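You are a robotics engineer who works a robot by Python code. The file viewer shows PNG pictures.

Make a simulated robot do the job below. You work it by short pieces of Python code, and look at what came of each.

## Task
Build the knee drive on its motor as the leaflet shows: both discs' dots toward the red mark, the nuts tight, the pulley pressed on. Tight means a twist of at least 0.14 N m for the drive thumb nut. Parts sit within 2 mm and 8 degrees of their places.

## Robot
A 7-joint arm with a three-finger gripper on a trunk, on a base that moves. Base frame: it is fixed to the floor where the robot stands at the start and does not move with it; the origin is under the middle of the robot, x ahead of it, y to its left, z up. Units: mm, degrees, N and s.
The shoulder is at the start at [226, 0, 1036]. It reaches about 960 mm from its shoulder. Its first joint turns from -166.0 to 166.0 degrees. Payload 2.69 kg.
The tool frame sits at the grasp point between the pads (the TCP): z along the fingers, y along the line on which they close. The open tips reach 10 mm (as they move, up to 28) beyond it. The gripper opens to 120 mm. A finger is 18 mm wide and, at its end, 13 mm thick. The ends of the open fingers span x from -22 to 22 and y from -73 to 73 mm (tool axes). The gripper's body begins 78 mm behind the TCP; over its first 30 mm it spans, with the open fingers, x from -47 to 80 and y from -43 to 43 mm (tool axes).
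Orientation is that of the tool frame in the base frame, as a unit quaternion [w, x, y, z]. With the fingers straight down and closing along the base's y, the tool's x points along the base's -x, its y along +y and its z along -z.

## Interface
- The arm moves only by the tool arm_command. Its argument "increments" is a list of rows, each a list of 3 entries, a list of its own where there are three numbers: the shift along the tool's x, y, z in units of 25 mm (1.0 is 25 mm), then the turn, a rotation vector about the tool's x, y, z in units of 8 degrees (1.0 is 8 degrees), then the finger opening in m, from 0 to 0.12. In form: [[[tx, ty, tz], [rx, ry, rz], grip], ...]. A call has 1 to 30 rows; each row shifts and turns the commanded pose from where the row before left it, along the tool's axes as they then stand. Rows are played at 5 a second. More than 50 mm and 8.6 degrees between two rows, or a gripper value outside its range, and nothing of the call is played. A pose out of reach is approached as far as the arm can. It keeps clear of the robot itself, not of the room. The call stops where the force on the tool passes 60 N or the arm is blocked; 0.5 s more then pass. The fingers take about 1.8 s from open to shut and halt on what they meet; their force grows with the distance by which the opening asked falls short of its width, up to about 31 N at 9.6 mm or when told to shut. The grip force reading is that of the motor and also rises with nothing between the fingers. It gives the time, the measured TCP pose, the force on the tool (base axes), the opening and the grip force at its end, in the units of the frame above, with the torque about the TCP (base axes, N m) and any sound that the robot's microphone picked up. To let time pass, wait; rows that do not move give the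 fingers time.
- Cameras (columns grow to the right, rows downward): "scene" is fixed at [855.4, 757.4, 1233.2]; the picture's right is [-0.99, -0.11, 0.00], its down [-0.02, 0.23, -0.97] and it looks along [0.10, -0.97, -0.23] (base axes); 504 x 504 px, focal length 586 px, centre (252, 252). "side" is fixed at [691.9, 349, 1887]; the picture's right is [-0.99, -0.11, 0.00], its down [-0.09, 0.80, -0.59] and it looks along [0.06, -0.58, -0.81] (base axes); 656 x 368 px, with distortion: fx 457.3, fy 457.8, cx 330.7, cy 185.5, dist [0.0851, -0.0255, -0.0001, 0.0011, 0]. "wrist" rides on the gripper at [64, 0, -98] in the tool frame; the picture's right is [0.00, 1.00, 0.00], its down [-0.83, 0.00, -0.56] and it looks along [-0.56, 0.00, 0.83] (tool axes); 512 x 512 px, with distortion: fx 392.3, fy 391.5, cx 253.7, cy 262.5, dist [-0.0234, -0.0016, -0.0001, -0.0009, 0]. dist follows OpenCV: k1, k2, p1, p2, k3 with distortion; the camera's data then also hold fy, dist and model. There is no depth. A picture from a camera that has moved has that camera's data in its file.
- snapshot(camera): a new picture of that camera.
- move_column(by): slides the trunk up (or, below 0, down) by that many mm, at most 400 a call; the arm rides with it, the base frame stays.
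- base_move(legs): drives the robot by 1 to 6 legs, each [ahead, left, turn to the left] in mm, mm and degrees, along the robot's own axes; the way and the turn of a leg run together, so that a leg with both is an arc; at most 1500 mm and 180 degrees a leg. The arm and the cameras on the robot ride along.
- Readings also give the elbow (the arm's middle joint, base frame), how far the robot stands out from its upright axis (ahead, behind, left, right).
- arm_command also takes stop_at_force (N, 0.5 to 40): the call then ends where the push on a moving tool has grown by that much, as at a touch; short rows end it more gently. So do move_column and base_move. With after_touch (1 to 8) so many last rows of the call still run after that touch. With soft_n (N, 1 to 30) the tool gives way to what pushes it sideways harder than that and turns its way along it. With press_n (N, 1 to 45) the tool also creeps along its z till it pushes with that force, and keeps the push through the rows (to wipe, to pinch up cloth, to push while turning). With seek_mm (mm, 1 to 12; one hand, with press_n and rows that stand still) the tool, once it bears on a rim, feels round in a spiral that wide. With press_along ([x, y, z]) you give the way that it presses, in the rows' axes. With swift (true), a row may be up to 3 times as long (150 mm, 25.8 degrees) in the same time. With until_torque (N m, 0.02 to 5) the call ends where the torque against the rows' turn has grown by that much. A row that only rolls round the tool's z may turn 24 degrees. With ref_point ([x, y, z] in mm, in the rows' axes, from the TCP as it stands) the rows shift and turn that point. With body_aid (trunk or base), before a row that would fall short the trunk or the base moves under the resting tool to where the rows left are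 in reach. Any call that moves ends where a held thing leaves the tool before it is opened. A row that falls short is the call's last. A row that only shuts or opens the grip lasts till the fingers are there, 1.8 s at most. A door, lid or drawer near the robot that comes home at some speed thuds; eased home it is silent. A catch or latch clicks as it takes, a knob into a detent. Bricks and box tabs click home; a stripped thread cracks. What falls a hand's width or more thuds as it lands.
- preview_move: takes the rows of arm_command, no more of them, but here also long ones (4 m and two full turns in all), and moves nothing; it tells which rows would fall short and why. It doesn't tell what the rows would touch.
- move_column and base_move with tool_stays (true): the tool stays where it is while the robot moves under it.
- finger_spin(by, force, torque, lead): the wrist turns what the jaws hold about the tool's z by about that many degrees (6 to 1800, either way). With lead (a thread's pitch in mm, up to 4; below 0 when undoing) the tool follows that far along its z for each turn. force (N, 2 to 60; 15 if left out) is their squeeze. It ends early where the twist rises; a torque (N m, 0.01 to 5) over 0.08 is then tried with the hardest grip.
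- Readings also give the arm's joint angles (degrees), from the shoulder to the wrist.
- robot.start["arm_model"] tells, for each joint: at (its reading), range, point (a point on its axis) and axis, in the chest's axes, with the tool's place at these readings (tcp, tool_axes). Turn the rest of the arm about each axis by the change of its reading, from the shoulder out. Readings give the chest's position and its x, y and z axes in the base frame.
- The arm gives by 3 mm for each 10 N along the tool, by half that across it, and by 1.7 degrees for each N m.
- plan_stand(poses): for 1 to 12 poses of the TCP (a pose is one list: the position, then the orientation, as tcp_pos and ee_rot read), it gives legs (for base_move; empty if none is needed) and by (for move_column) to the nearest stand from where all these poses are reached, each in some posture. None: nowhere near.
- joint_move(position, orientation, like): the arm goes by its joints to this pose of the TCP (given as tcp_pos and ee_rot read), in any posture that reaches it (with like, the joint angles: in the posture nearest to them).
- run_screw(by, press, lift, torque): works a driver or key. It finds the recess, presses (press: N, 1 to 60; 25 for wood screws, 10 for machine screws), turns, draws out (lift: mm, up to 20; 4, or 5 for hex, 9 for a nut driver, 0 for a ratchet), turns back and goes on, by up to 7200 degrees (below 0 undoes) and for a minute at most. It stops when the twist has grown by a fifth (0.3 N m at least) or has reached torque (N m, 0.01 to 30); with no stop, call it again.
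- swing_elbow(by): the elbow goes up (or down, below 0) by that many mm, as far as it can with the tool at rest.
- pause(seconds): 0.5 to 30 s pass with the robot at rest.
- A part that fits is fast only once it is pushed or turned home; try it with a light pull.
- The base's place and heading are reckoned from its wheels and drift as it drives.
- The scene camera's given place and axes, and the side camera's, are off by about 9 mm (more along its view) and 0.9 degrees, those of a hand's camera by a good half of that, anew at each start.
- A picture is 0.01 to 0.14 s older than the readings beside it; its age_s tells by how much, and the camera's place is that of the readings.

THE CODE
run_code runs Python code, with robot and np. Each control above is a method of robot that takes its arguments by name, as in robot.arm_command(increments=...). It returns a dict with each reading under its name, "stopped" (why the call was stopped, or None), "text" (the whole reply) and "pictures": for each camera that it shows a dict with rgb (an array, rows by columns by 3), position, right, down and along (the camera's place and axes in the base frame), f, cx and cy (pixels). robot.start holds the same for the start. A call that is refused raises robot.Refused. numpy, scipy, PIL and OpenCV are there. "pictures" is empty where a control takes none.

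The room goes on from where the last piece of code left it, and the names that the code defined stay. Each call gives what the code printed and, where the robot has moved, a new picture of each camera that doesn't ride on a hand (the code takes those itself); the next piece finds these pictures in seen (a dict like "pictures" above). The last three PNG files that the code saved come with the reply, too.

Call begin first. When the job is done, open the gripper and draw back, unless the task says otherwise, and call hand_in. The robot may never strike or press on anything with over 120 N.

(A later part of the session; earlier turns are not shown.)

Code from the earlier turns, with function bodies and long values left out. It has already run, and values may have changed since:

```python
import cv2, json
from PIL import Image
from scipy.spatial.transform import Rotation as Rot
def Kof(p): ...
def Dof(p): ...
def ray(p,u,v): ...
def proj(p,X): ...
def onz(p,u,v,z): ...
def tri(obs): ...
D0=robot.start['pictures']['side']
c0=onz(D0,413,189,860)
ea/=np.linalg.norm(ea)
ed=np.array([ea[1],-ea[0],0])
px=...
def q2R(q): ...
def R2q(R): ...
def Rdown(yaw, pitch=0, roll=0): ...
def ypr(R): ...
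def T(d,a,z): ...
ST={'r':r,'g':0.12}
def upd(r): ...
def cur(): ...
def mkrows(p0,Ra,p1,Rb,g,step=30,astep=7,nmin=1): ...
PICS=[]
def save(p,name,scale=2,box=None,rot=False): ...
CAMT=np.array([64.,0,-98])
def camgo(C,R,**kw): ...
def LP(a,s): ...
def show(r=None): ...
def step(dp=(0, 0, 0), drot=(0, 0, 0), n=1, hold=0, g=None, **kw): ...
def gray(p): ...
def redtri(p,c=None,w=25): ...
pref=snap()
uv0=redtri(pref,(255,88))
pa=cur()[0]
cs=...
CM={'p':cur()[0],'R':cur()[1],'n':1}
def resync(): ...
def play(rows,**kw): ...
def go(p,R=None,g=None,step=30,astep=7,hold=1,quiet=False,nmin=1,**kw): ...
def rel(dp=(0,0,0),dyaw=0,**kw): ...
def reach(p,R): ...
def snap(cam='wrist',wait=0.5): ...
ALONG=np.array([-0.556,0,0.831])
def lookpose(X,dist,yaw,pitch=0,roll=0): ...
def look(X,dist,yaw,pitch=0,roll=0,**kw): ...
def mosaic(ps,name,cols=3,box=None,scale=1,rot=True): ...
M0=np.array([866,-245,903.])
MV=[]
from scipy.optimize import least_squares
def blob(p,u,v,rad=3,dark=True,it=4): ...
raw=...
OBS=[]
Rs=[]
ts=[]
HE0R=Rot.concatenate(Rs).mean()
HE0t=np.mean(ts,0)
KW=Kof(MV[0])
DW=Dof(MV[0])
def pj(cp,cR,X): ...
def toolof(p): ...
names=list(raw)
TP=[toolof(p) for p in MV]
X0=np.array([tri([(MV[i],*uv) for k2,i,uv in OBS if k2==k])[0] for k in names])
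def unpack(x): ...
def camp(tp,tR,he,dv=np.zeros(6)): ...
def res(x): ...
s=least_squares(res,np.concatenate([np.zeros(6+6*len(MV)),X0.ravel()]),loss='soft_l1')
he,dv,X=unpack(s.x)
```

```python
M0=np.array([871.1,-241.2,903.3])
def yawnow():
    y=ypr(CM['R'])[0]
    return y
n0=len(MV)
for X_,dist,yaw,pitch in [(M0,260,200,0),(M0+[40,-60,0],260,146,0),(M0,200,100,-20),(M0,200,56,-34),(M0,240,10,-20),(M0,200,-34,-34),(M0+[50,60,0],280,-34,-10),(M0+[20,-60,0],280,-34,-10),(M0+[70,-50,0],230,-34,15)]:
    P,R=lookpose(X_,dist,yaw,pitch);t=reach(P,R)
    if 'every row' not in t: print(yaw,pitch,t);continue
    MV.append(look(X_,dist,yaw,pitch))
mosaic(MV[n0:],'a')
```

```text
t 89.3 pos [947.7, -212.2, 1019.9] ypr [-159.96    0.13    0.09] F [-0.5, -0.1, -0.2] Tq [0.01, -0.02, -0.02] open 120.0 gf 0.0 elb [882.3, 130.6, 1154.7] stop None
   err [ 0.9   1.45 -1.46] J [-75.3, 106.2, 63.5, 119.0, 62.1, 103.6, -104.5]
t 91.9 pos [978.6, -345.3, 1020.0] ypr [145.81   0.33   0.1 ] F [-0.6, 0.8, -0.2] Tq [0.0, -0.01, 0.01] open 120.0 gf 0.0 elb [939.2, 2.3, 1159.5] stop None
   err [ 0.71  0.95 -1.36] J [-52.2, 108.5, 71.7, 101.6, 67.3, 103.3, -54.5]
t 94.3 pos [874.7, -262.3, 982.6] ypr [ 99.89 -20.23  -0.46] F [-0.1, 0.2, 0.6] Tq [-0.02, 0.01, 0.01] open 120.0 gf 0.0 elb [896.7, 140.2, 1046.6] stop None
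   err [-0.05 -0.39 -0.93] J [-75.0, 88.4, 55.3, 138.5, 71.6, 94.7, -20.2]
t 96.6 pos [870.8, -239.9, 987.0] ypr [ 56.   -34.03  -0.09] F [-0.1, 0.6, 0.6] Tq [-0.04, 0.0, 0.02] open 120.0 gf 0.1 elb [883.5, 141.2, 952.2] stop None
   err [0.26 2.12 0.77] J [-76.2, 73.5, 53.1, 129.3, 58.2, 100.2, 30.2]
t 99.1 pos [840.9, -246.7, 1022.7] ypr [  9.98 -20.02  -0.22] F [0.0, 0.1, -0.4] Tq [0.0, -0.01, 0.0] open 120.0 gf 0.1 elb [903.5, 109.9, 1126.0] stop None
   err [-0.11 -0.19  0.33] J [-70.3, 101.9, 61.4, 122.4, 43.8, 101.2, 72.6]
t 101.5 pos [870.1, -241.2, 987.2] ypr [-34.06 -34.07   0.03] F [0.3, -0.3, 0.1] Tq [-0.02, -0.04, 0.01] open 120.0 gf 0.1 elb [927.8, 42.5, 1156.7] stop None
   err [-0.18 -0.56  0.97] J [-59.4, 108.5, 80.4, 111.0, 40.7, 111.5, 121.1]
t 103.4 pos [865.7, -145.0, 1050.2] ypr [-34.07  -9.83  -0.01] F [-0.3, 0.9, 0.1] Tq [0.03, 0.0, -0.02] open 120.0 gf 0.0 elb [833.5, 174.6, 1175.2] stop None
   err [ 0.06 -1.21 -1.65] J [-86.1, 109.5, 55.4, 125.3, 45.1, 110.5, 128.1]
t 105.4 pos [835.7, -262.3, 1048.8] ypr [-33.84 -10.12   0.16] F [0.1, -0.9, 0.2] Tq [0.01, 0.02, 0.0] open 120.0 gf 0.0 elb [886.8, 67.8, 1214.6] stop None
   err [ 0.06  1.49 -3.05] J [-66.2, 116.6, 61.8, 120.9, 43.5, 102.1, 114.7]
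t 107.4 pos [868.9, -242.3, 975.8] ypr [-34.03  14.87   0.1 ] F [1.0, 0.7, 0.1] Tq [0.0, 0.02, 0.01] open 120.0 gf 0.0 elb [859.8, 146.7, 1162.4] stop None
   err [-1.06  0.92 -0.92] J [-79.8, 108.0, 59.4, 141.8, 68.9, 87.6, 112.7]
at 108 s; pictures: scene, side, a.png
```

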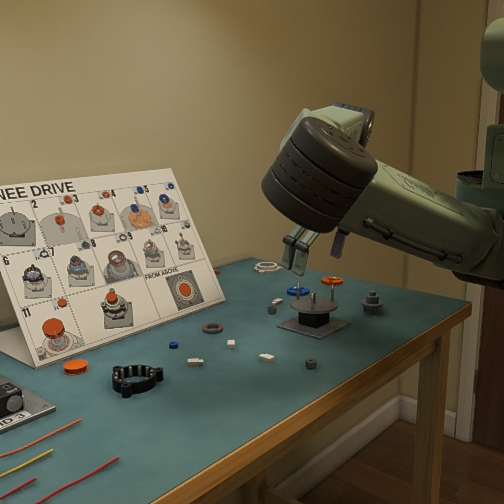

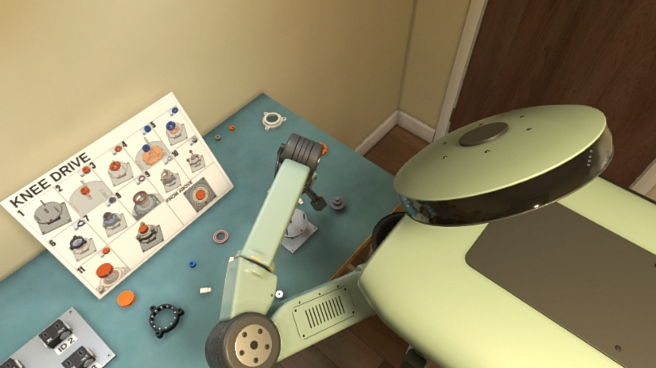

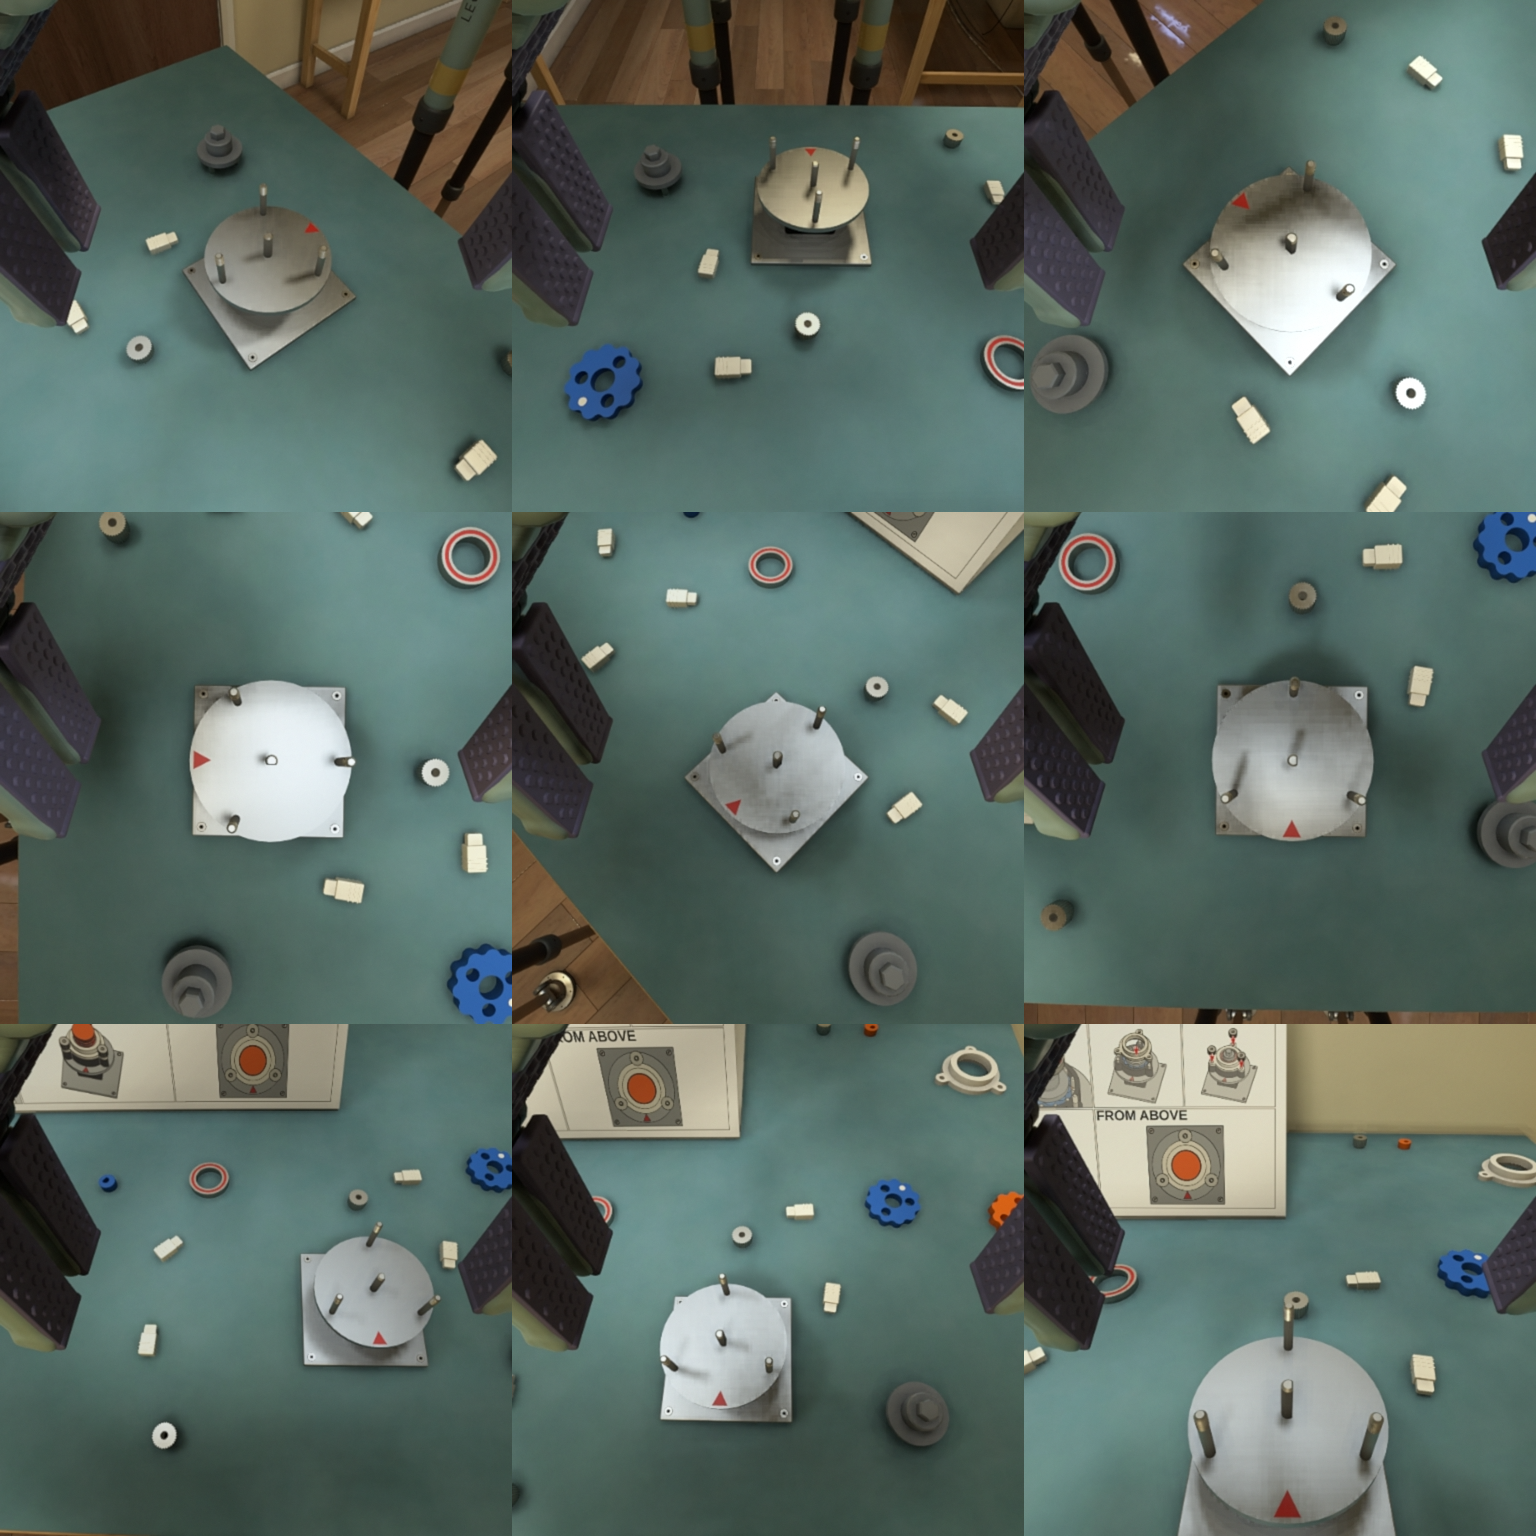

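```python
new={8:{'BR':(191,270),'BL':(252.5,358),'FL':(346,294),'nB':(139,347),'tri':(312,228)},
9:{'BR':(247,256.5),'BL':(351.5,257),'nB':(295.5,324),'nC':(442,135),'bd':(70,401),'tri':(298,152)},
10:{'FR':(170.5,264),'BR':(266,362.5),'BL':(360.5,264),'nB':(386.5,393),'nC':(311,26),'tri':(218,202)},
11:{'FL':(203,181),'BL':(337,183.5),'BR':(334.5,317),'FR':(201,314.5),'nB':(435,260.5),'nC':(112.5,10.5),'tri':(199,248)},
12:{'FL':(183.5,264),'BR':(346.5,265),'FR':(264.5,349),'nB':(365,174),'tri':(223,294)},
13:{'BL':(202,181),'BR':(335,183),'FL':(200,315),'FR':(333.5,316),'nB':(278,83.5),'nC':(29.5,405),'tri':(268,319)},
14:{'BL':(307,235),'FL':(311,333),'FR':(420,334),'nB':(358,172.5),'nC':(164,411),'bd':(501,132),'tri':(379,315)},
15:{'FL':(157,387),'FR':(272,389),'BR':(272,280),'nB':(230,210.5),'bd':(390,164),'tri':(208,376)},
16:{'nB':(272,276),'bd':(454.5,233),'tri':(263,483)}}
for i,d in new.items():
    for k,(x,y) in d.items():
        u,v=511.5-x,511.5-y
        if k=='tri': uv=redtri(MV[i],(u,v))
        else: uv=blob(MV[i],u,v,rad={'nB':5,'nC':4,'bd':4.5,'od':3.5}.get(k,3),dark=k not in('bd','od'))
        if np.hypot(uv[0]-u,uv[1]-v)>1.5: print(k,i,np.array(uv)-(u,v))
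        else: OBS.append((k,i,np.array(uv)))
TP=[toolof(p) for p in MV]
s=least_squares(res,np.concatenate([he,np.zeros(6*len(MV)),X.ravel()]),loss='soft_l1',f_scale=2)
he,dv,X=unpack(s.x);print(he);print(dv);LM=dict(zip(names,X));print(LM);print(np.abs(res(s.x)[:2*len(OBS)]).mean()*.3)
print(np.sqrt(np.diag(np.linalg.inv(s.jac.T@s.jac)))[:6])
for i,p in enumerate(MV): p['cam']=camp(*TP[i],he,dv[i])
print(np.linalg.norm(LM['FL']-LM['FR']),np.linalg.norm(LM['FL']-LM['BL']),np.mean([LM[k] for k in('FL','FR','BL','BR')],0))
HEt=HE0t+he[:3];HER=Rot.from_rotvec(np.radians(he[3:]))*HE0R;print(HEt)
```

```text
[ 2.5   4.62  1.63 -0.18 -0.45 -0.25]
[[-0.81 -0.22  0.17 -0.05  0.02 -0.05]
 [ 0.5  -0.16  0.13 -0.02 -0.03  0.03]
 [-0.02  0.15  0.31  0.03  0.02  0.01]
 [-0.6  -0.03 -0.31  0.02  0.01  0.04]
 [ 0.28 -0.42  0.05 -0.   -0.03 -0.04]
 [-0.68  0.27 -0.1   0.06  0.03  0.01]
 [-0.16 -0.01 -0.12 -0.03  0.01 -0.02]
 [ 0.14  0.03 -0.29  0.01 -0.03 -0.05]
 [ 0.07  0.01  0.24 -0.01  0.01  0.02]
 [ 0.17  0.56  0.01  0.03 -0.    0.02]
 [ 0.39 -0.23  0.3  -0.06 -0.05  0.01]
 [-0.46  0.14 -0.16 -0.    0.05 -0.02]
 [ 0.56 -0.21 -0.4   0.01 -0.02  0.01]
 [ 0.27  0.15  0.44  0.   -0.05  0.02]
 [ 0.21  0.3   0.02  0.03 -0.02 -0.05]
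 [-0.04  0.1  -0.22 -0.01  0.01  0.07]
 [-0.07 -0.41 -0.07  0.    0.03 -0.03]]
{'FL': array([ 860.27, -182.64,  856.64]), 'FR': array([ 812.66, -252.  ,  856.56]), 'BR': array([ 882.03, -299.55,  856.76]), 'BL': array([ 929.6 , -230.21,  856.7 ]), 'nB': array([ 952.35, -303.43,  862.62]), 'nC': array([872.1 , -62.47, 862.92]), 'bd': array([ 914.79, -453.91,  858.54]), 'od': array([ 829.38, -539.54,  858.25]), 'tri': array([ 839.92, -219.65,  894.67])}
0.07676199869126152
[0.47 0.34 0.8  0.05 0.06 0.15]
84.12510528335287 84.08010447528274 [ 871.14 -241.1   856.66]
[ 65.83   4.5  -97.05]
at 108 s; pictures: none, as the robot has not moved
```

```python
def camof(p):
    if 'cam' not in p: p['cam']=camp(*toolof(p),he)
    return p['cam']
def PJ(p,X): return pj(*camof(p),X)
def RAY(p,u,v):
    n=cv2.undistortPoints(np.array([[[u,v]]],float),KW,DW)[0,0];c,R=camof(p);d=R.apply([n[0],n[1],1]);return c,d/np.linalg.norm(d)
def ONZ(p,u,v,z):
    o,d=RAY(p,u,v);return o+d*(z-o[2])/d[2]
def TRI(obs):
    A=np.zeros((3,3));b=np.zeros(3);rs=[]
    for p,u,v in obs:
        o,d=RAY(p,u,v);M=np.eye(3)-np.outer(d,d);A+=M;b+=M@o;rs.append((o,M))
    X=np.linalg.solve(A,b);return X,[round(float(np.linalg.norm(M@(X-o))),2) for o,M in rs]
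MC=np.mean([LM[k] for k in('FL','FR','BL','BR')],0)
v=(LM['BL']+LM['BR']-LM['FL']-LM['FR']);w=(LM['FL']+LM['BL']-LM['FR']-LM['BR'])
print(np.degrees(np.arctan2(v[1],v[0])),np.degrees(np.arctan2(w[1],w[0]))-90, np.degrees(np.arctan2(*(MC-LM['tri'])[1::-1])))
MY=-34.45
def uv_(a): return np.array([np.cos(np.radians(a)),np.sin(np.radians(a)),0])
def rect(p,C,half,ppm=10,up=MY,grid=None,gain=None):
    # top view of the plane z=C[2]; picture up = heading 'up'
    n=int(2*half*ppm);g=(np.arange(n)-(n-1)/2)/ppm
    xx,yy=np.meshgrid(g,g);Xw=np.array(C)+(-yy)[...,None]*uv_(up)+(-xx)[...,None]*uv_(up+90)
    uv=PJ(p,Xw.reshape(-1,3)).reshape(n,n,2).astype(np.float32)
    im=cv2.remap(p['rgb'],uv[...,0],uv[...,1],cv2.INTER_CUBIC)
    if gain:
        f=im.astype(float);lo,hi=np.percentile(f,0.5),np.percentile(f,99.5);im=(np.clip((f-lo)/(hi-lo),0,1)**gain*255).astype(np.uint8)
    if grid:
        im=im.copy()
        for a in np.arange(-(half//grid)*grid,half+1e-6,grid):
            for b in np.arange(-(half//grid)*grid,half+1e-6,grid):
                cv2.circle(im,(int(round((n-1)/2+a*ppm)),int(round((n-1)/2+b*ppm))),2 if a==0 and b==0 else 1,(0,255,0),-1)
    return im
# shaft top and stud tops by triangulation
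def R_(i,x,y): return (MV[i],511.5-x,511.5-y)
print('shaft',TRI([R_(0,254,228),R_(3,275,222),R_(5,284.5,235),R_(11,271.5,248),R_(13,268.5,249),R_(16,263,361)]))
print('stud back',TRI([R_(3,354.5,211),R_(5,286.5,297),R_(11,351.5,250),R_(2,315,177)]))
print('stud left',TRI([R_(0,183,247),R_(13,201.5,287),R_(16,176,394),R_(5,351,195)]))
print('stud right',TRI([R_(0,325,248),R_(13,337.5,288.5),R_(16,353,396),R_(11,231,316.5)]))
mosaic([rect(MV[i],[MC[0],MC[1],915],8,24,gain=1) for i in (0,2,3,5,10,11,13,16)],'a',cols=4,rot=False)
```

```text
-34.43770107970993 -34.4613951167165 -34.4878838700187
shaft (array([ 871.14, -240.73,  915.75]), [0.24, 0.51, 0.37, 0.19, 0.22, 0.58])
stud back (array([ 900.73, -261.5 ,  924.  ]), [0.19, 0.35, 0.31, 0.36])
stud left (array([ 873.73, -205.03,  924.1 ]), [0.55, 0.1, 0.62, 0.23])
stud right (array([ 838.55, -256.44,  924.32]), [0.51, 0.22, 0.55, 0.2])
at 108 s; pictures: a.png
```

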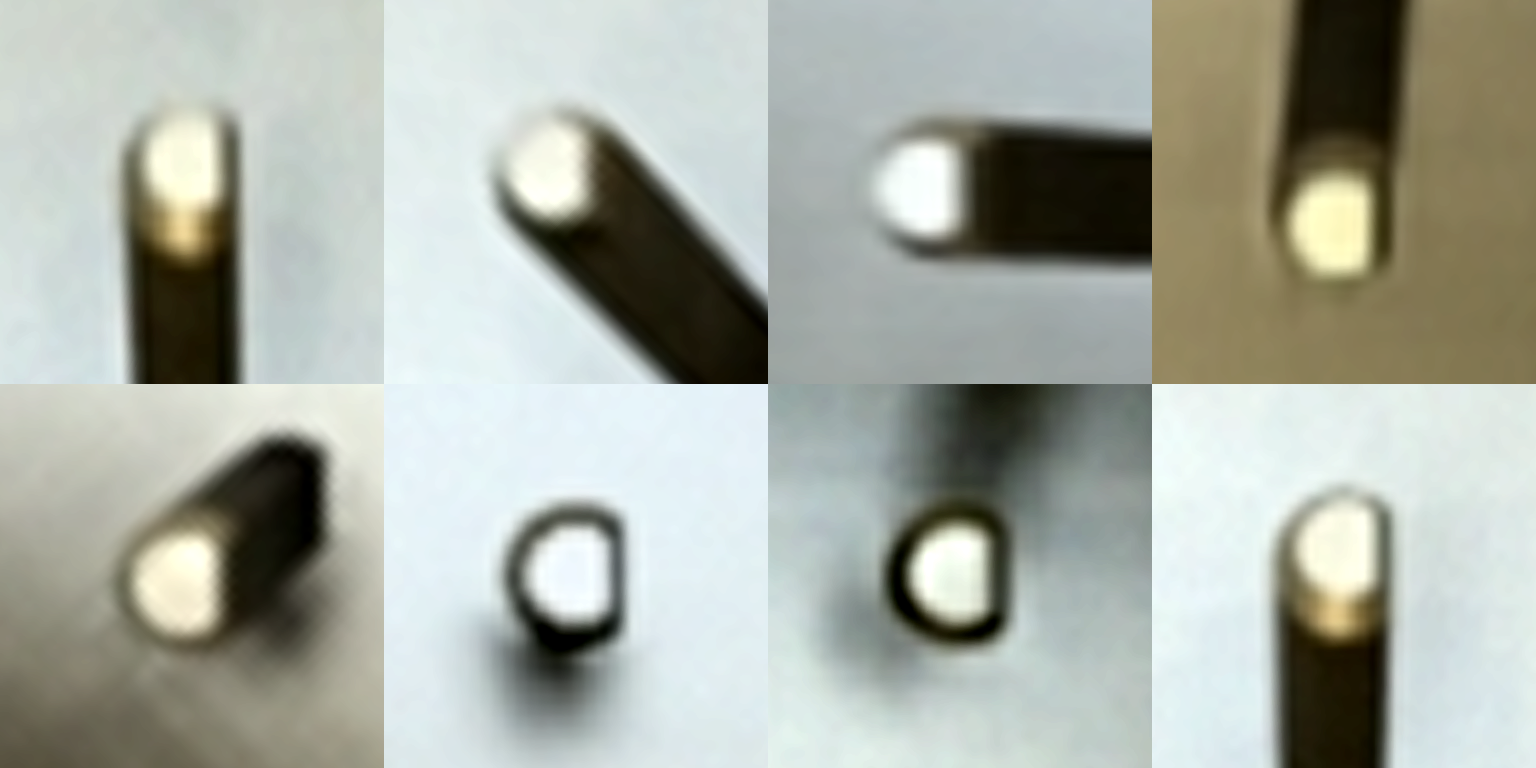

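```python
ZT=852.5
rough={}
for k,v in px.items():
    X_=onz(D0,*v,865);rough[k]=X_
off=np.mean([LM['nB']-rough['nutB'],LM['nC']-rough['nutC']],0);print(off, LM['nB']-rough['nutB'],LM['nC']-rough['nutC'])
for k in rough: rough[k]=rough[k]+off
V={}
def tl(X): return np.array([(X-c0)@ed,(X-c0)@ea,X[2]])
def lk(name,yaw,dist=175,z=860,pitch=0,X=None):
    X=np.array([*rough[name][:2],z]) if X is None else X
    P,R=lookpose(X,dist,yaw,pitch);t=reach(P,R)
    if 'every row' not in t: print(name,yaw,t);return
    p=look(X,dist,yaw,pitch,quiet=True);V.setdefault(name,[]).append(p);print(name,yaw,'elb',ST['r']['elbow'],'J',ST['r']['joint angles'],ST['r']['stopped']);return p
go(CM['p']+[0,0,15],Rdown(-34),quiet=True)
go([1000,-160,990],Rdown(-20),quiet=True)
ps=[lk('bearing',-20),lk('bearing',30),lk('bcam',30,dist=165),lk('bcam',-20,dist=165),lk('pulley',0),lk('pulley',40),lk('ring',60,z=868,dist=185),lk('ring',0,z=868,dist=185)]
mosaic([p for p in ps if p],'a',cols=3,box=(128,134,384,390),scale=2)
```

```text
[14.79  0.91 -2.23] [15.66 -0.45 -2.38] [13.91  2.26 -2.08]
bearing -20 elb [881.1, 144.4, 1114.6] J [-77.5, 101.4, 80.6, 116.7, 75.6, 93.1, 126.0] None
bearing 30 elb [890.5, 122.3, 1141.8] J [-74.1, 106.6, 84.0, 114.8, 72.4, 88.2, 75.1] None
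bcam 30 elb [864.8, 164.7, 1130.7] J [-82.4, 104.4, 85.8, 108.3, 75.0, 89.2, 90.2] None
bcam -20 elb [853.7, 180.0, 1103.6] J [-85.1, 100.1, 82.7, 109.6, 78.1, 93.3, 140.9] None
pulley 0 elb [875.8, 160.7, 1104.3] J [-80.1, 100.4, 86.3, 81.1, 80.3, 95.3, 144.9] None
pulley 40 elb [886.4, 143.5, 1111.2] J [-76.9, 102.0, 88.5, 79.0, 78.4, 94.0, 103.7] None
ring 60 elb [814.2, 205.8, 1132.9] J [-93.3, 105.3, 84.3, 102.3, 73.9, 92.4, 76.7] None
ring 0 elb [786.8, 231.5, 1105.6] J [-98.6, 99.9, 79.4, 105.0, 77.4, 97.3, 138.3] None
at 128 s; pictures: scene, side, a.png
```

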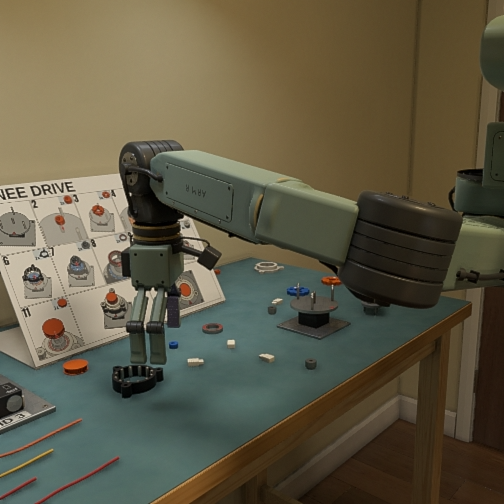

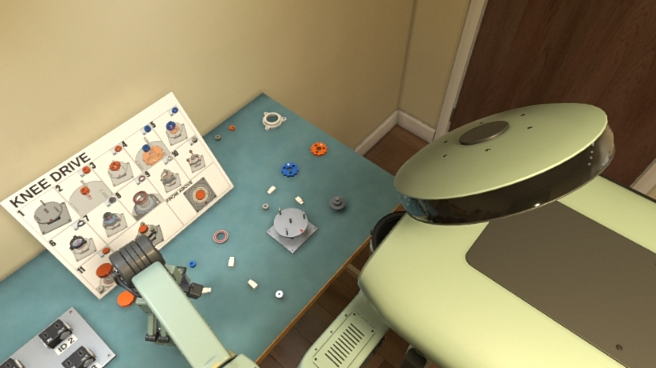

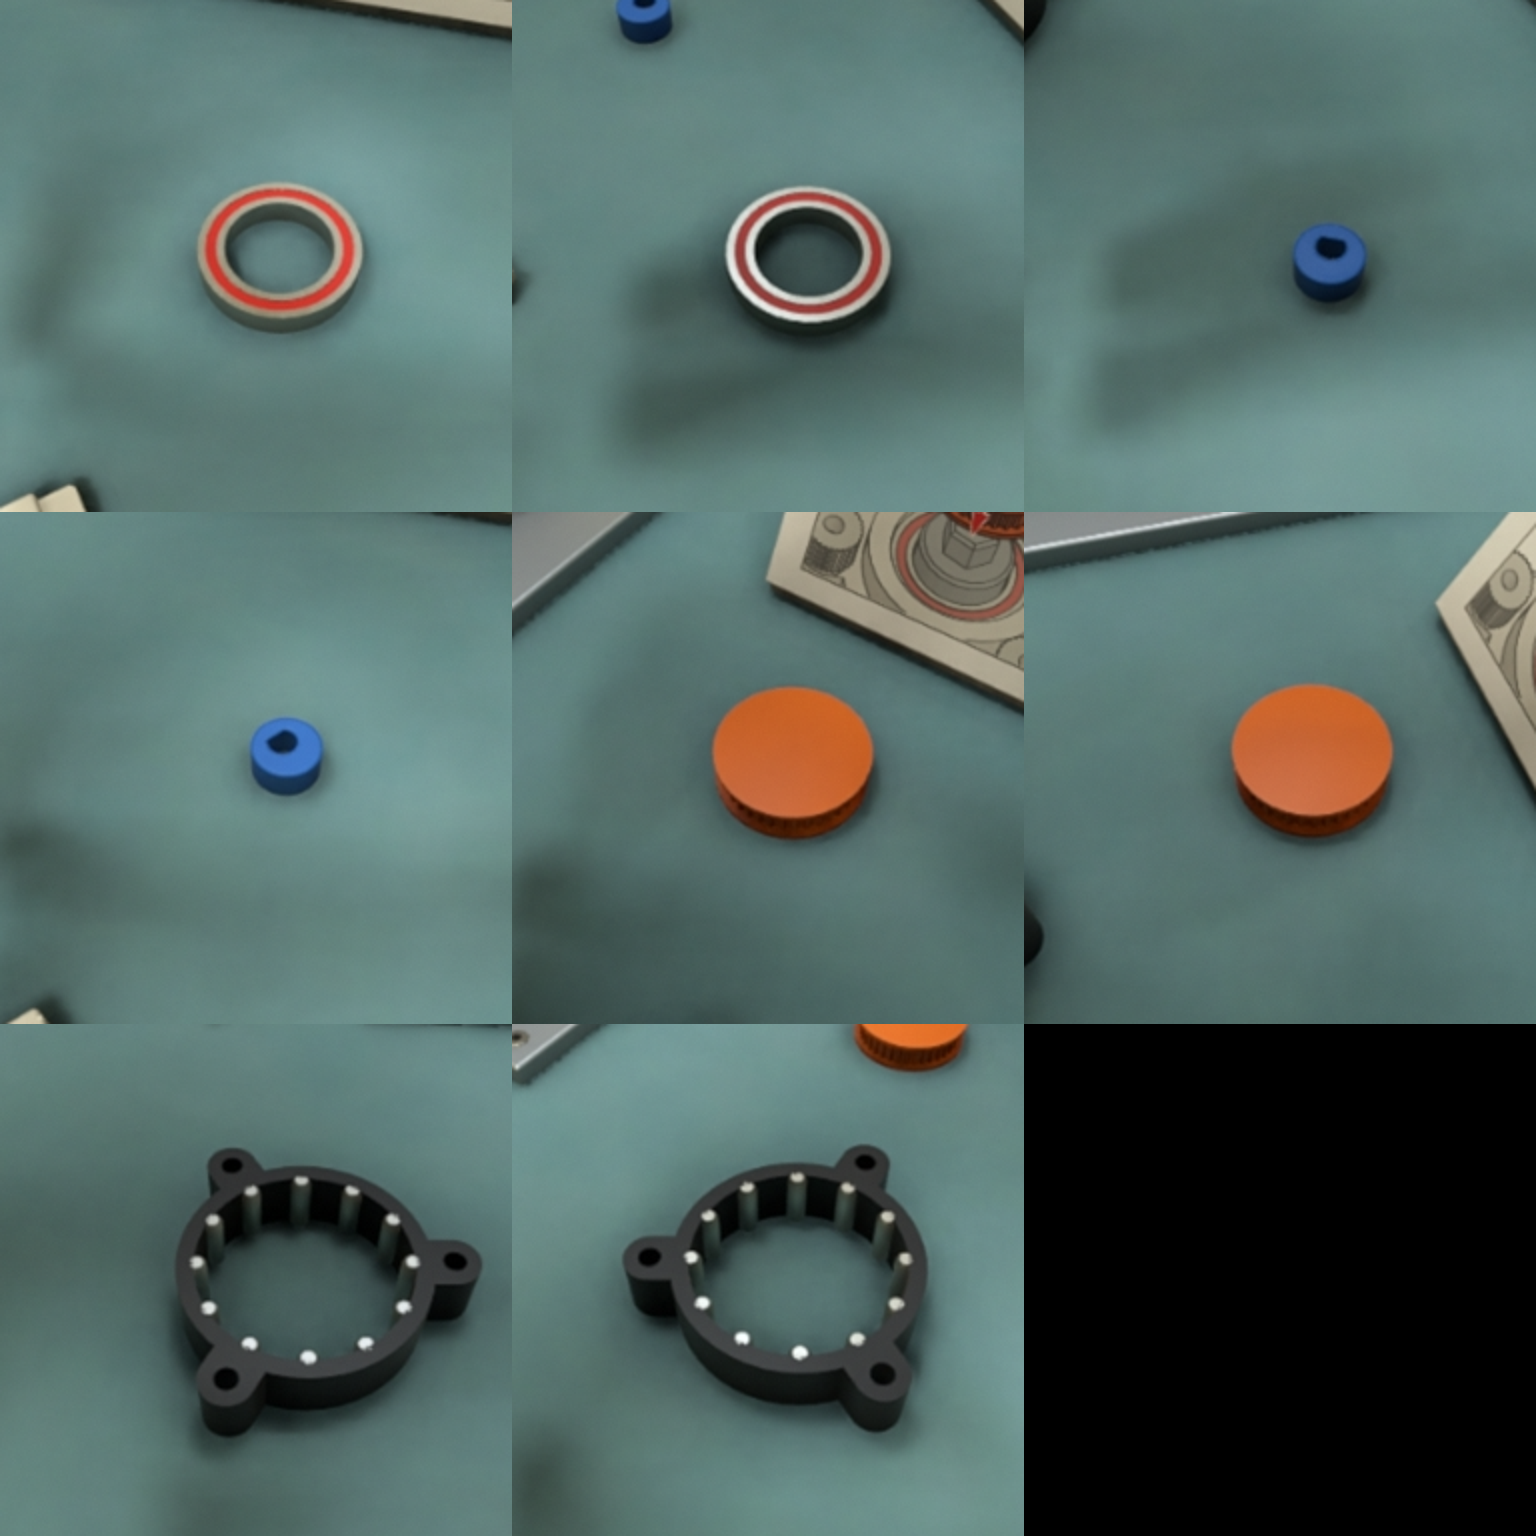

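```python
go(CM['p']+[0,0,70],quiet=True)
go([900,-330,990],Rdown(-60),quiet=True)
ps=[lk('carrier',-60,z=880,dist=185),lk('carrier',-120,z=880,dist=185),lk('carrier',20,z=880,dist=185)]
go(CM['p']+[0,0,10],quiet=True)
ps+=[lk('odisc',-20),lk('odisc',-90),lk('bdisc',-80),lk('bdisc',-10),lk('cover',-30,dist=185),lk('cover',-80,dist=185)]
mosaic([p for p in ps if p],'a',cols=3,box=(128,134,384,390),scale=2)
save(ps[-2],'b',rot=True)
```

```text
!! resync [-3.92  2.02  2.56]
carrier -60 elb [934.5, 11.0, 1167.4] J [-53.8, 109.2, 65.8, 143.9, 59.7, 88.0, 113.0] None
!! resync [ 3.32 -1.88 -3.24]
carrier -120 elb [964.9, -9.1, 1035.5] J [-48.8, 87.4, 62.6, 139.7, 69.8, 109.1, 172.7] None
carrier 20 elb [944.2, -55.0, 1167.2] J [-42.5, 109.1, 70.3, 138.0, 62.5, 88.4, 28.0] None
odisc -20 elb [947.2, -174.8, 1112.7] J [-22.4, 101.5, 83.2, 107.1, 77.2, 93.0, 80.9] None
odisc -90 elb [960.9, -148.6, 1087.5] J [-27.2, 96.7, 79.0, 108.3, 80.1, 98.2, 154.2] None
bdisc -80 elb [965.5, -51.6, 1075.1] J [-42.7, 95.1, 76.6, 114.0, 79.7, 100.0, 153.7] None
bdisc -10 elb [961.0, -77.4, 1113.4] J [-38.7, 101.2, 80.7, 113.2, 76.0, 94.2, 80.6] None
cover -30 elb [920.5, -242.9, 1100.4] J [-11.3, 100.2, 86.5, 66.9, 81.8, 97.3, 120.2] None
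cover -80 elb [932.3, -229.9, 1077.2] J [-13.5, 95.2, 78.6, 67.1, 89.6, 102.3, 172.3] None
at 159 s; pictures: scene, side, a.png, b.png
```

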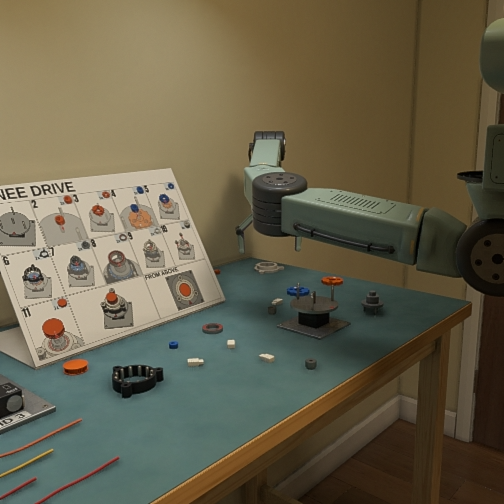

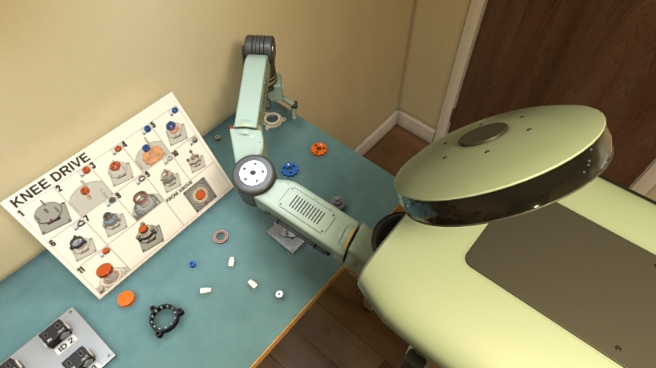

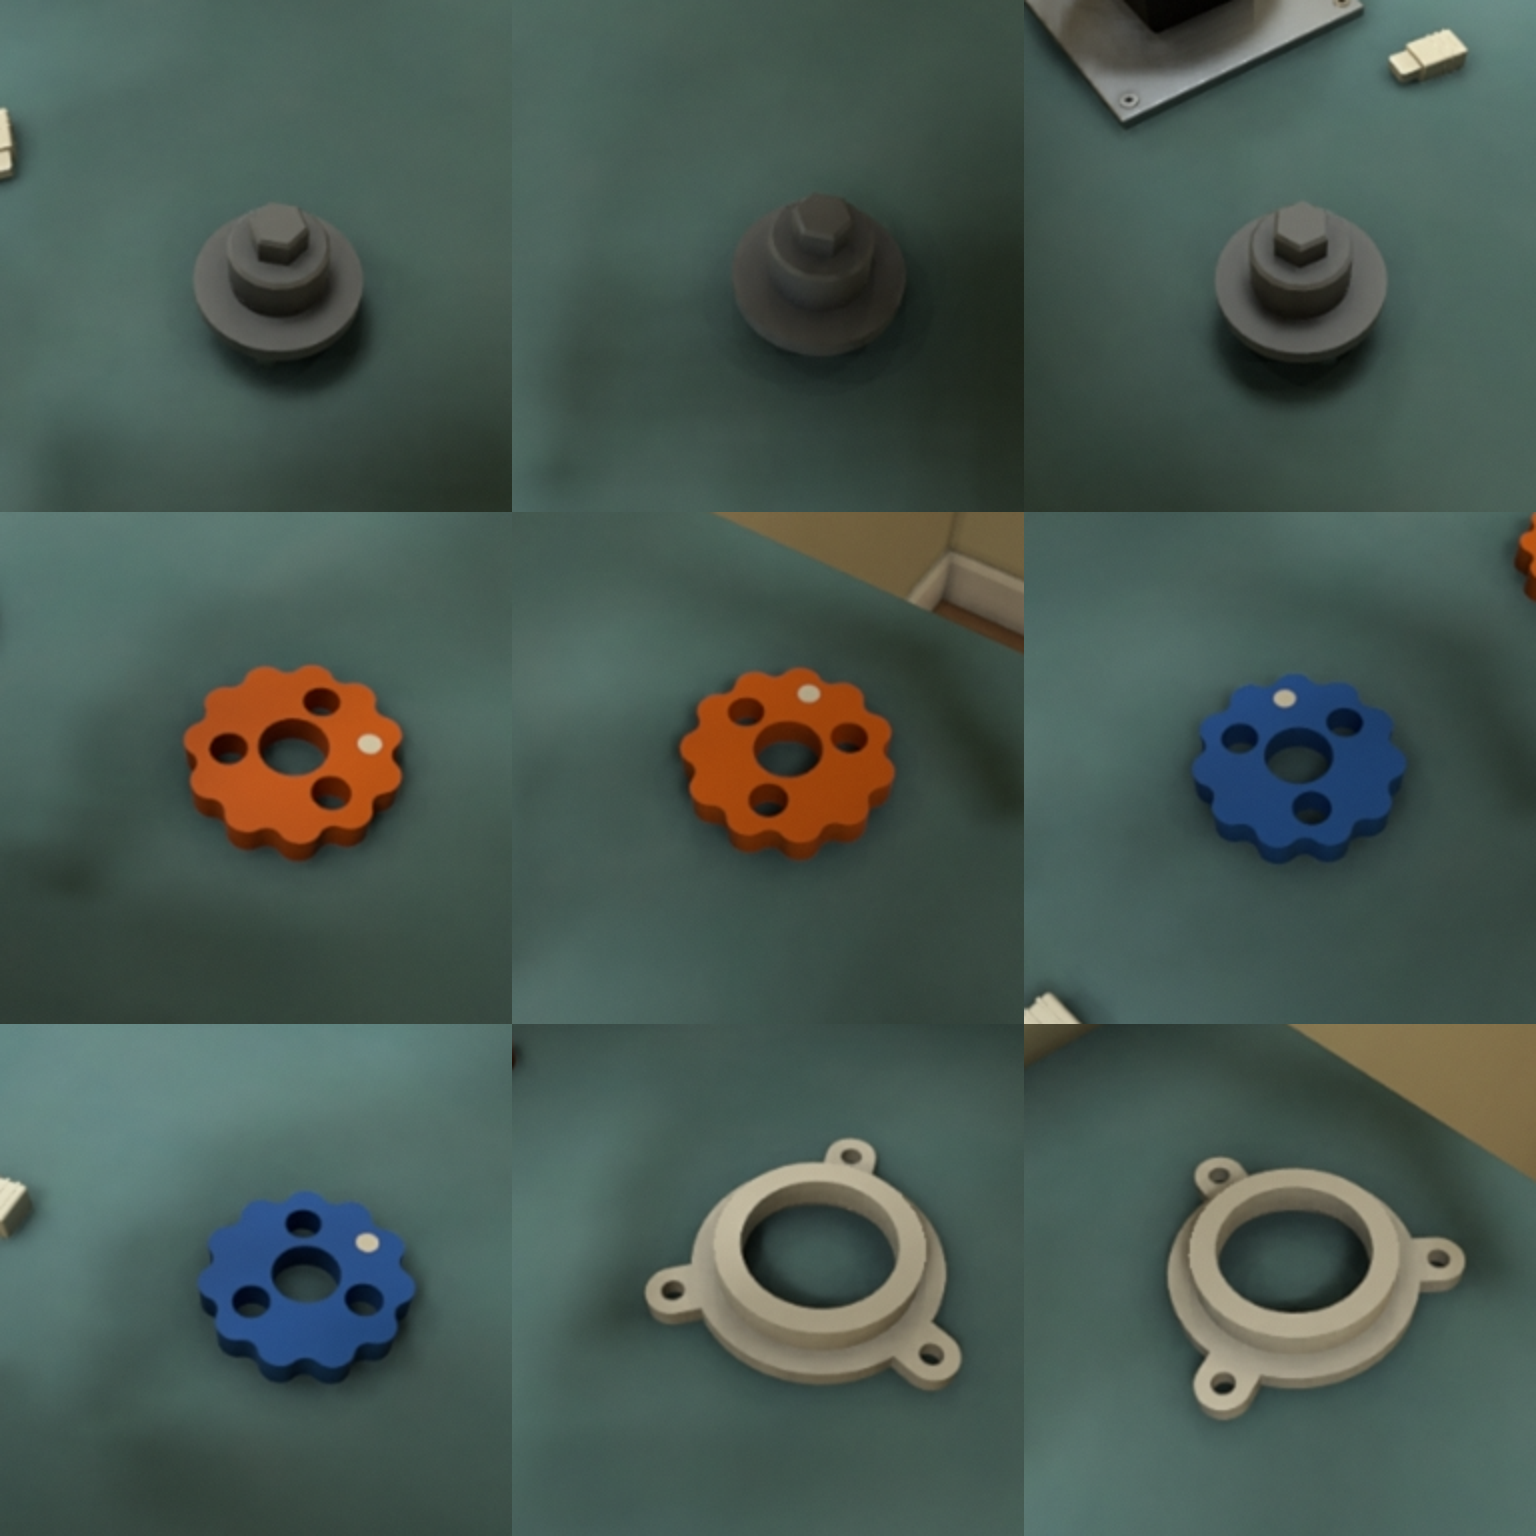

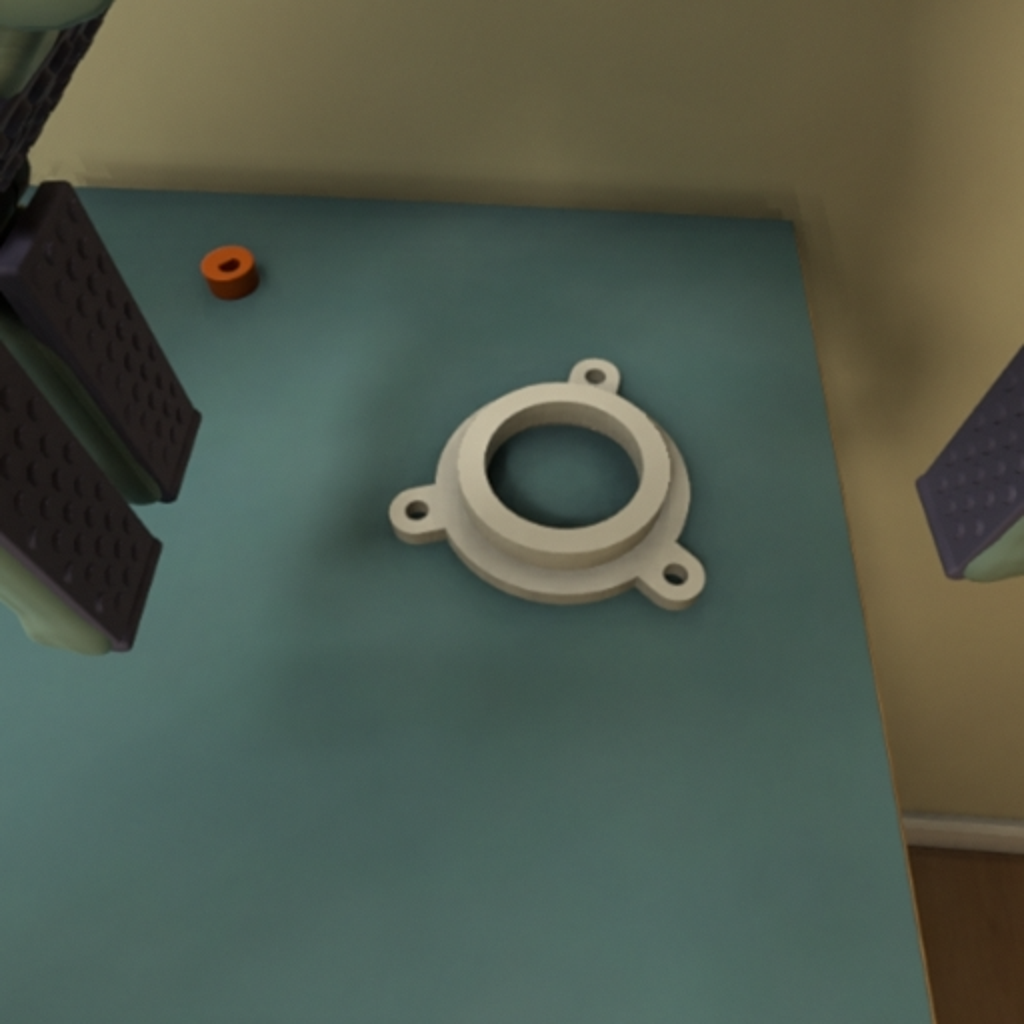

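```python
p=V['cover'][0]
for xy in [(790,220),(100,190)]:
    print('table back edge',tl(ONZ(p,511.5-xy[0]/2,511.5-xy[1]/2,ZT)))
Xo=ONZ(p,511.5-229/2,511.5-264/2,ZT+8);print('ocam',Xo,tl(Xo))
p=MV[16];print('leaf corner',tl(ONZ(p,511.5-263,511.5-191,ZT)),'nutA',tl(ONZ(p,511.5-336,511.5-114,ZT+10)))
rough['ocam']=Xo;rough['nutA']=ONZ(p,511.5-336,511.5-114,ZT+10)
go(CM['p']+[0,0,10],Rdown(-34),g=0.08,quiet=True)
ps=[lk('ocam',-40,dist=175),lk('ocam',-10,dist=175)]
mosaic([p for p in ps if p],'a',cols=2,scale=1.5)
```

```text
table back edge [606.34   0.75 852.5 ]
table back edge [606.14 233.07 852.5 ]
ocam [1106.32 -579.17  860.5 ] [561.84 172.08 860.5 ]
leaf corner [403.   320.21 852.5 ] nutA [564.04 230.37 862.5 ]
ocam -40 elb [929.2, -236.3, 1084.0] J [-12.6, 97.4, 83.8, 49.0, 88.6, 99.5, 149.7] None
ocam -10 elb [918.5, -252.5, 1082.8] J [-9.4, 97.6, 84.5, 45.4, 88.4, 99.4, 120.0] None
at 165 s; pictures: scene, side, a.png
```

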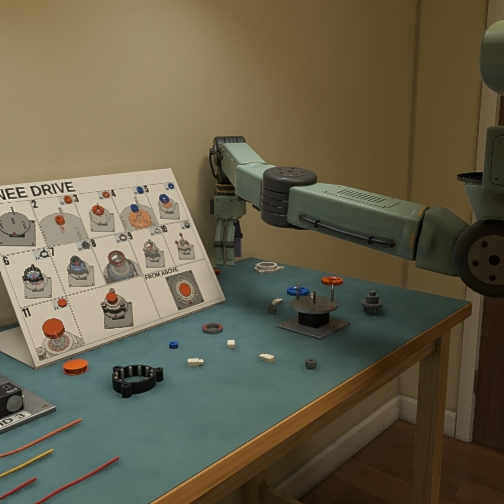

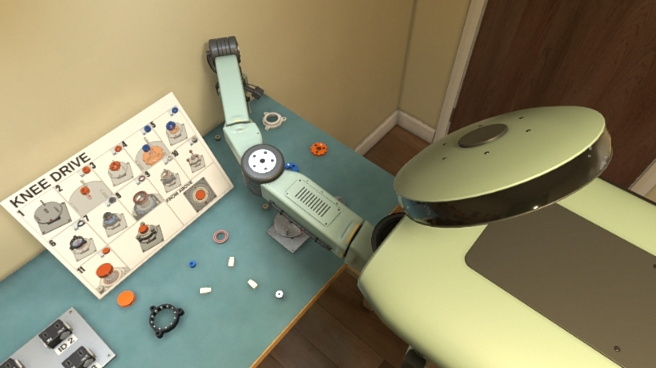

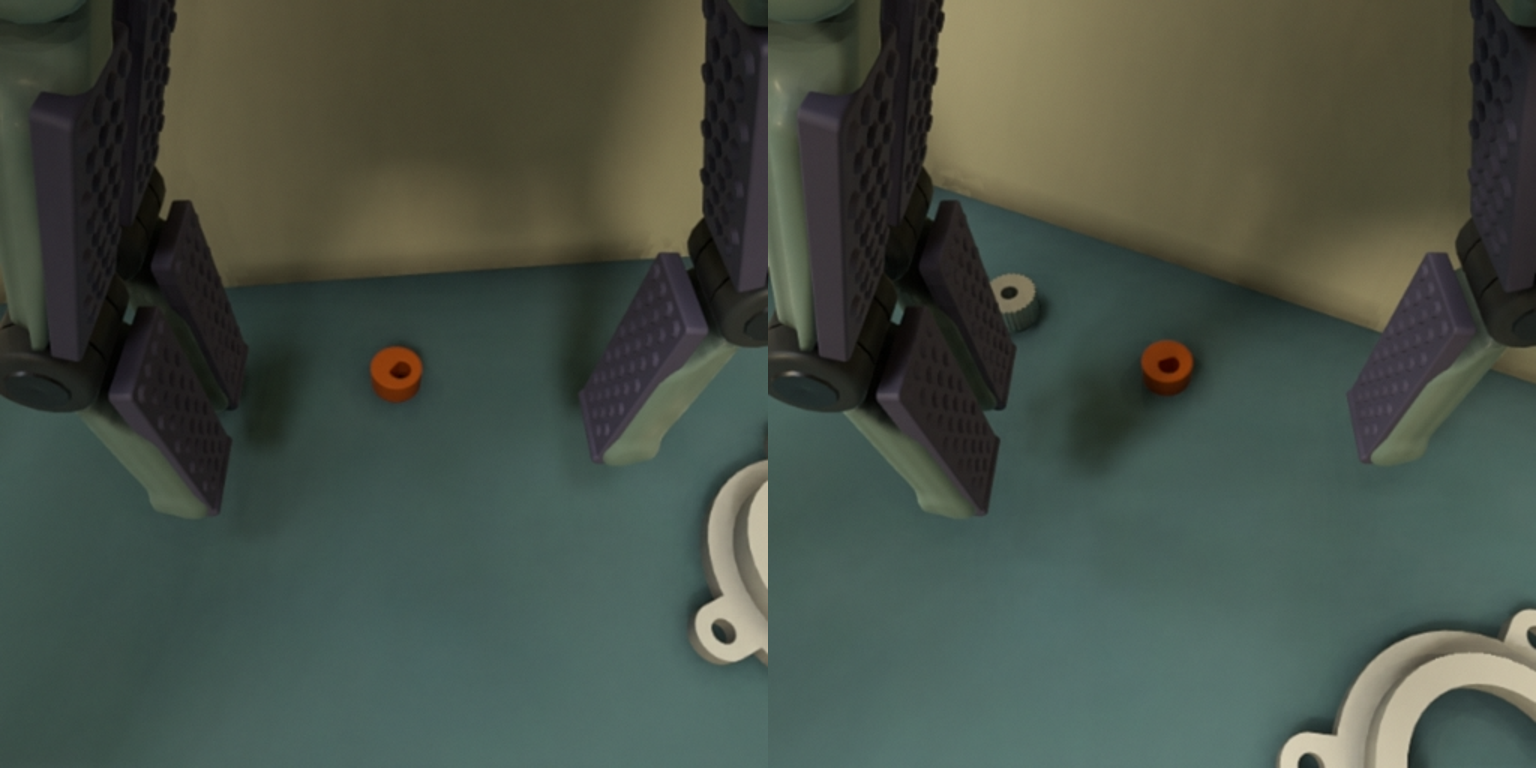

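```python
p=V['cover'][0]
for xy in [(915,848),(1020,852)]:
    print('skirting foot',tl(ONZ(p,511.5-xy[0]/2,511.5-xy[1]/2,0)))
go(CM['p']+[0,0,20]-60*ed,Rdown(-34),quiet=True)
FS=T(410,180,0)
go([FS[0],FS[1],900],Rdown(-34),quiet=True)
def grip(g,n=1):
    ST['g']=g;r=play([[[0,0,0],[0,0,0],g]]*n);return r
def touch(dz=-20,f=2,st=0.5,g=None):
    rows=mkrows(CM['p'],CM['R'],CM['p']+[0,0,dz],CM['R'],ST['g'],step=st)
    return play(rows,stop_at_force=f)
FP={}
for g in (0.06,0.04,0.016):
    grip(g,2);FP[g]=snap();go([FS[0],FS[1],ZT+35],quiet=True);z0=CM['p'][2]
    r=touch(-20,2,0.7);show();print(r['text'] if g==0.06 else '')
    r=upd(robot.pause(seconds=0.5));show()
    go([FS[0],FS[1],900],quiet=True)
mosaic(list(FP.values()),'a',cols=3)
```

```text
skirting foot [ 591.72 -390.52    0.  ]
skirting foot [ 595.66 -516.97   -0.  ]
t 173.2 pos [984.1, -487.8, 877.6] ypr [-33.97  -0.     0.  ] F [0.2, -0.6, -0.1] Tq [0.01, 0.0, -0.01] open 60.0 gf 0.0 elb [963.6, -131.9, 1062.3] stop stopped in row 17: the force on the tool changed by as much as was asked; the commanded pose now lies on the row's line, as far along as the tool got
clock: 173.2
tcp_pos: [984.1, -487.8, 877.6]
ee_rot: [0.0, 0.292, 0.956, 0.0]
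force: [0.2, -0.6, -0.1]
torque: [0.01, 0.0, -0.01]
opening: 60.0
grip_force: 0.0
joint angles: [-30.2, 94.2, 82.6, 88.5, 86.0, 97.5, 121.8]
elbow: [963.6, -131.9, 1062.3]
joints allow a turn about the tool's z of: [50.0, -300.0]
trunk travel left (down, up): [-610.0, 4.0]
robot x, y, heading: [420.3, 46.6, -33.4]
stands out: [818.0, 306.0, 306.0, 306.0]
chest position: [523.2, -20.8, 1032.1]
chest axes: [[0.8339, -0.5519, 0.0], [0.5519, 0.8339, 0.0], [0.0, 0.0, 1.0]]
stopped in row 17: the force on the tool changed by as much as was asked; the commanded pose now lies on the row's line, as far along as the tool got
t 173.7 pos [984.1, -487.8, 877.6] ypr [-33.97  -0.     0.  ] F [0.3, -0.6, 0.2] Tq [0.0, -0.01, 0.06] open 60.0 gf 0.0 elb [963.6, -131.9, 1062.3] stop None
t 180.7 pos [986.7, -487.5, 878.3] ypr [-34.08   0.11   0.03] F [0.9, 0.9, 0.3] Tq [-0.02, -0.02, 0.02] open 40.0 gf 0.2 elb [963.9, -130.3, 1063.8] stop stopped in row 17: the force on the tool changed by as much as was asked; the commanded pose now lies on the row's line, as far along as the tool got

t 181.2 pos [986.6, -487.6, 878.3] ypr [-34.19   0.08   0.14] F [0.2, 0.3, 0.3] Tq [-0.01, -0.01, -0.03] open 40.0 gf 0.1 elb [963.9, -130.3, 1063.8] stop None
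t 187.9 pos [983.9, -487.1, 877.1] ypr [-34.08  -0.     0.  ] F [-0.7, -0.2, -0.5] Tq [0.0, -0.01, -0.02] open 16.0 gf 0.1 elb [963.0, -133.1, 1063.1] stop stopped in row 17: the force on the tool changed by as much as was asked; the commanded pose now lies on the row's line, as far along as the tool got

t 188.4 pos [983.9, -487.1, 877.1] ypr [-34.08  -0.     0.  ] F [0.5, -0.1, 0.4] Tq [-0.07, 0.0, 0.02] open 16.0 gf 0.1 elb [963.0, -133.1, 1063.1] stop None
at 189 s; pictures: scene, side, a.png
```

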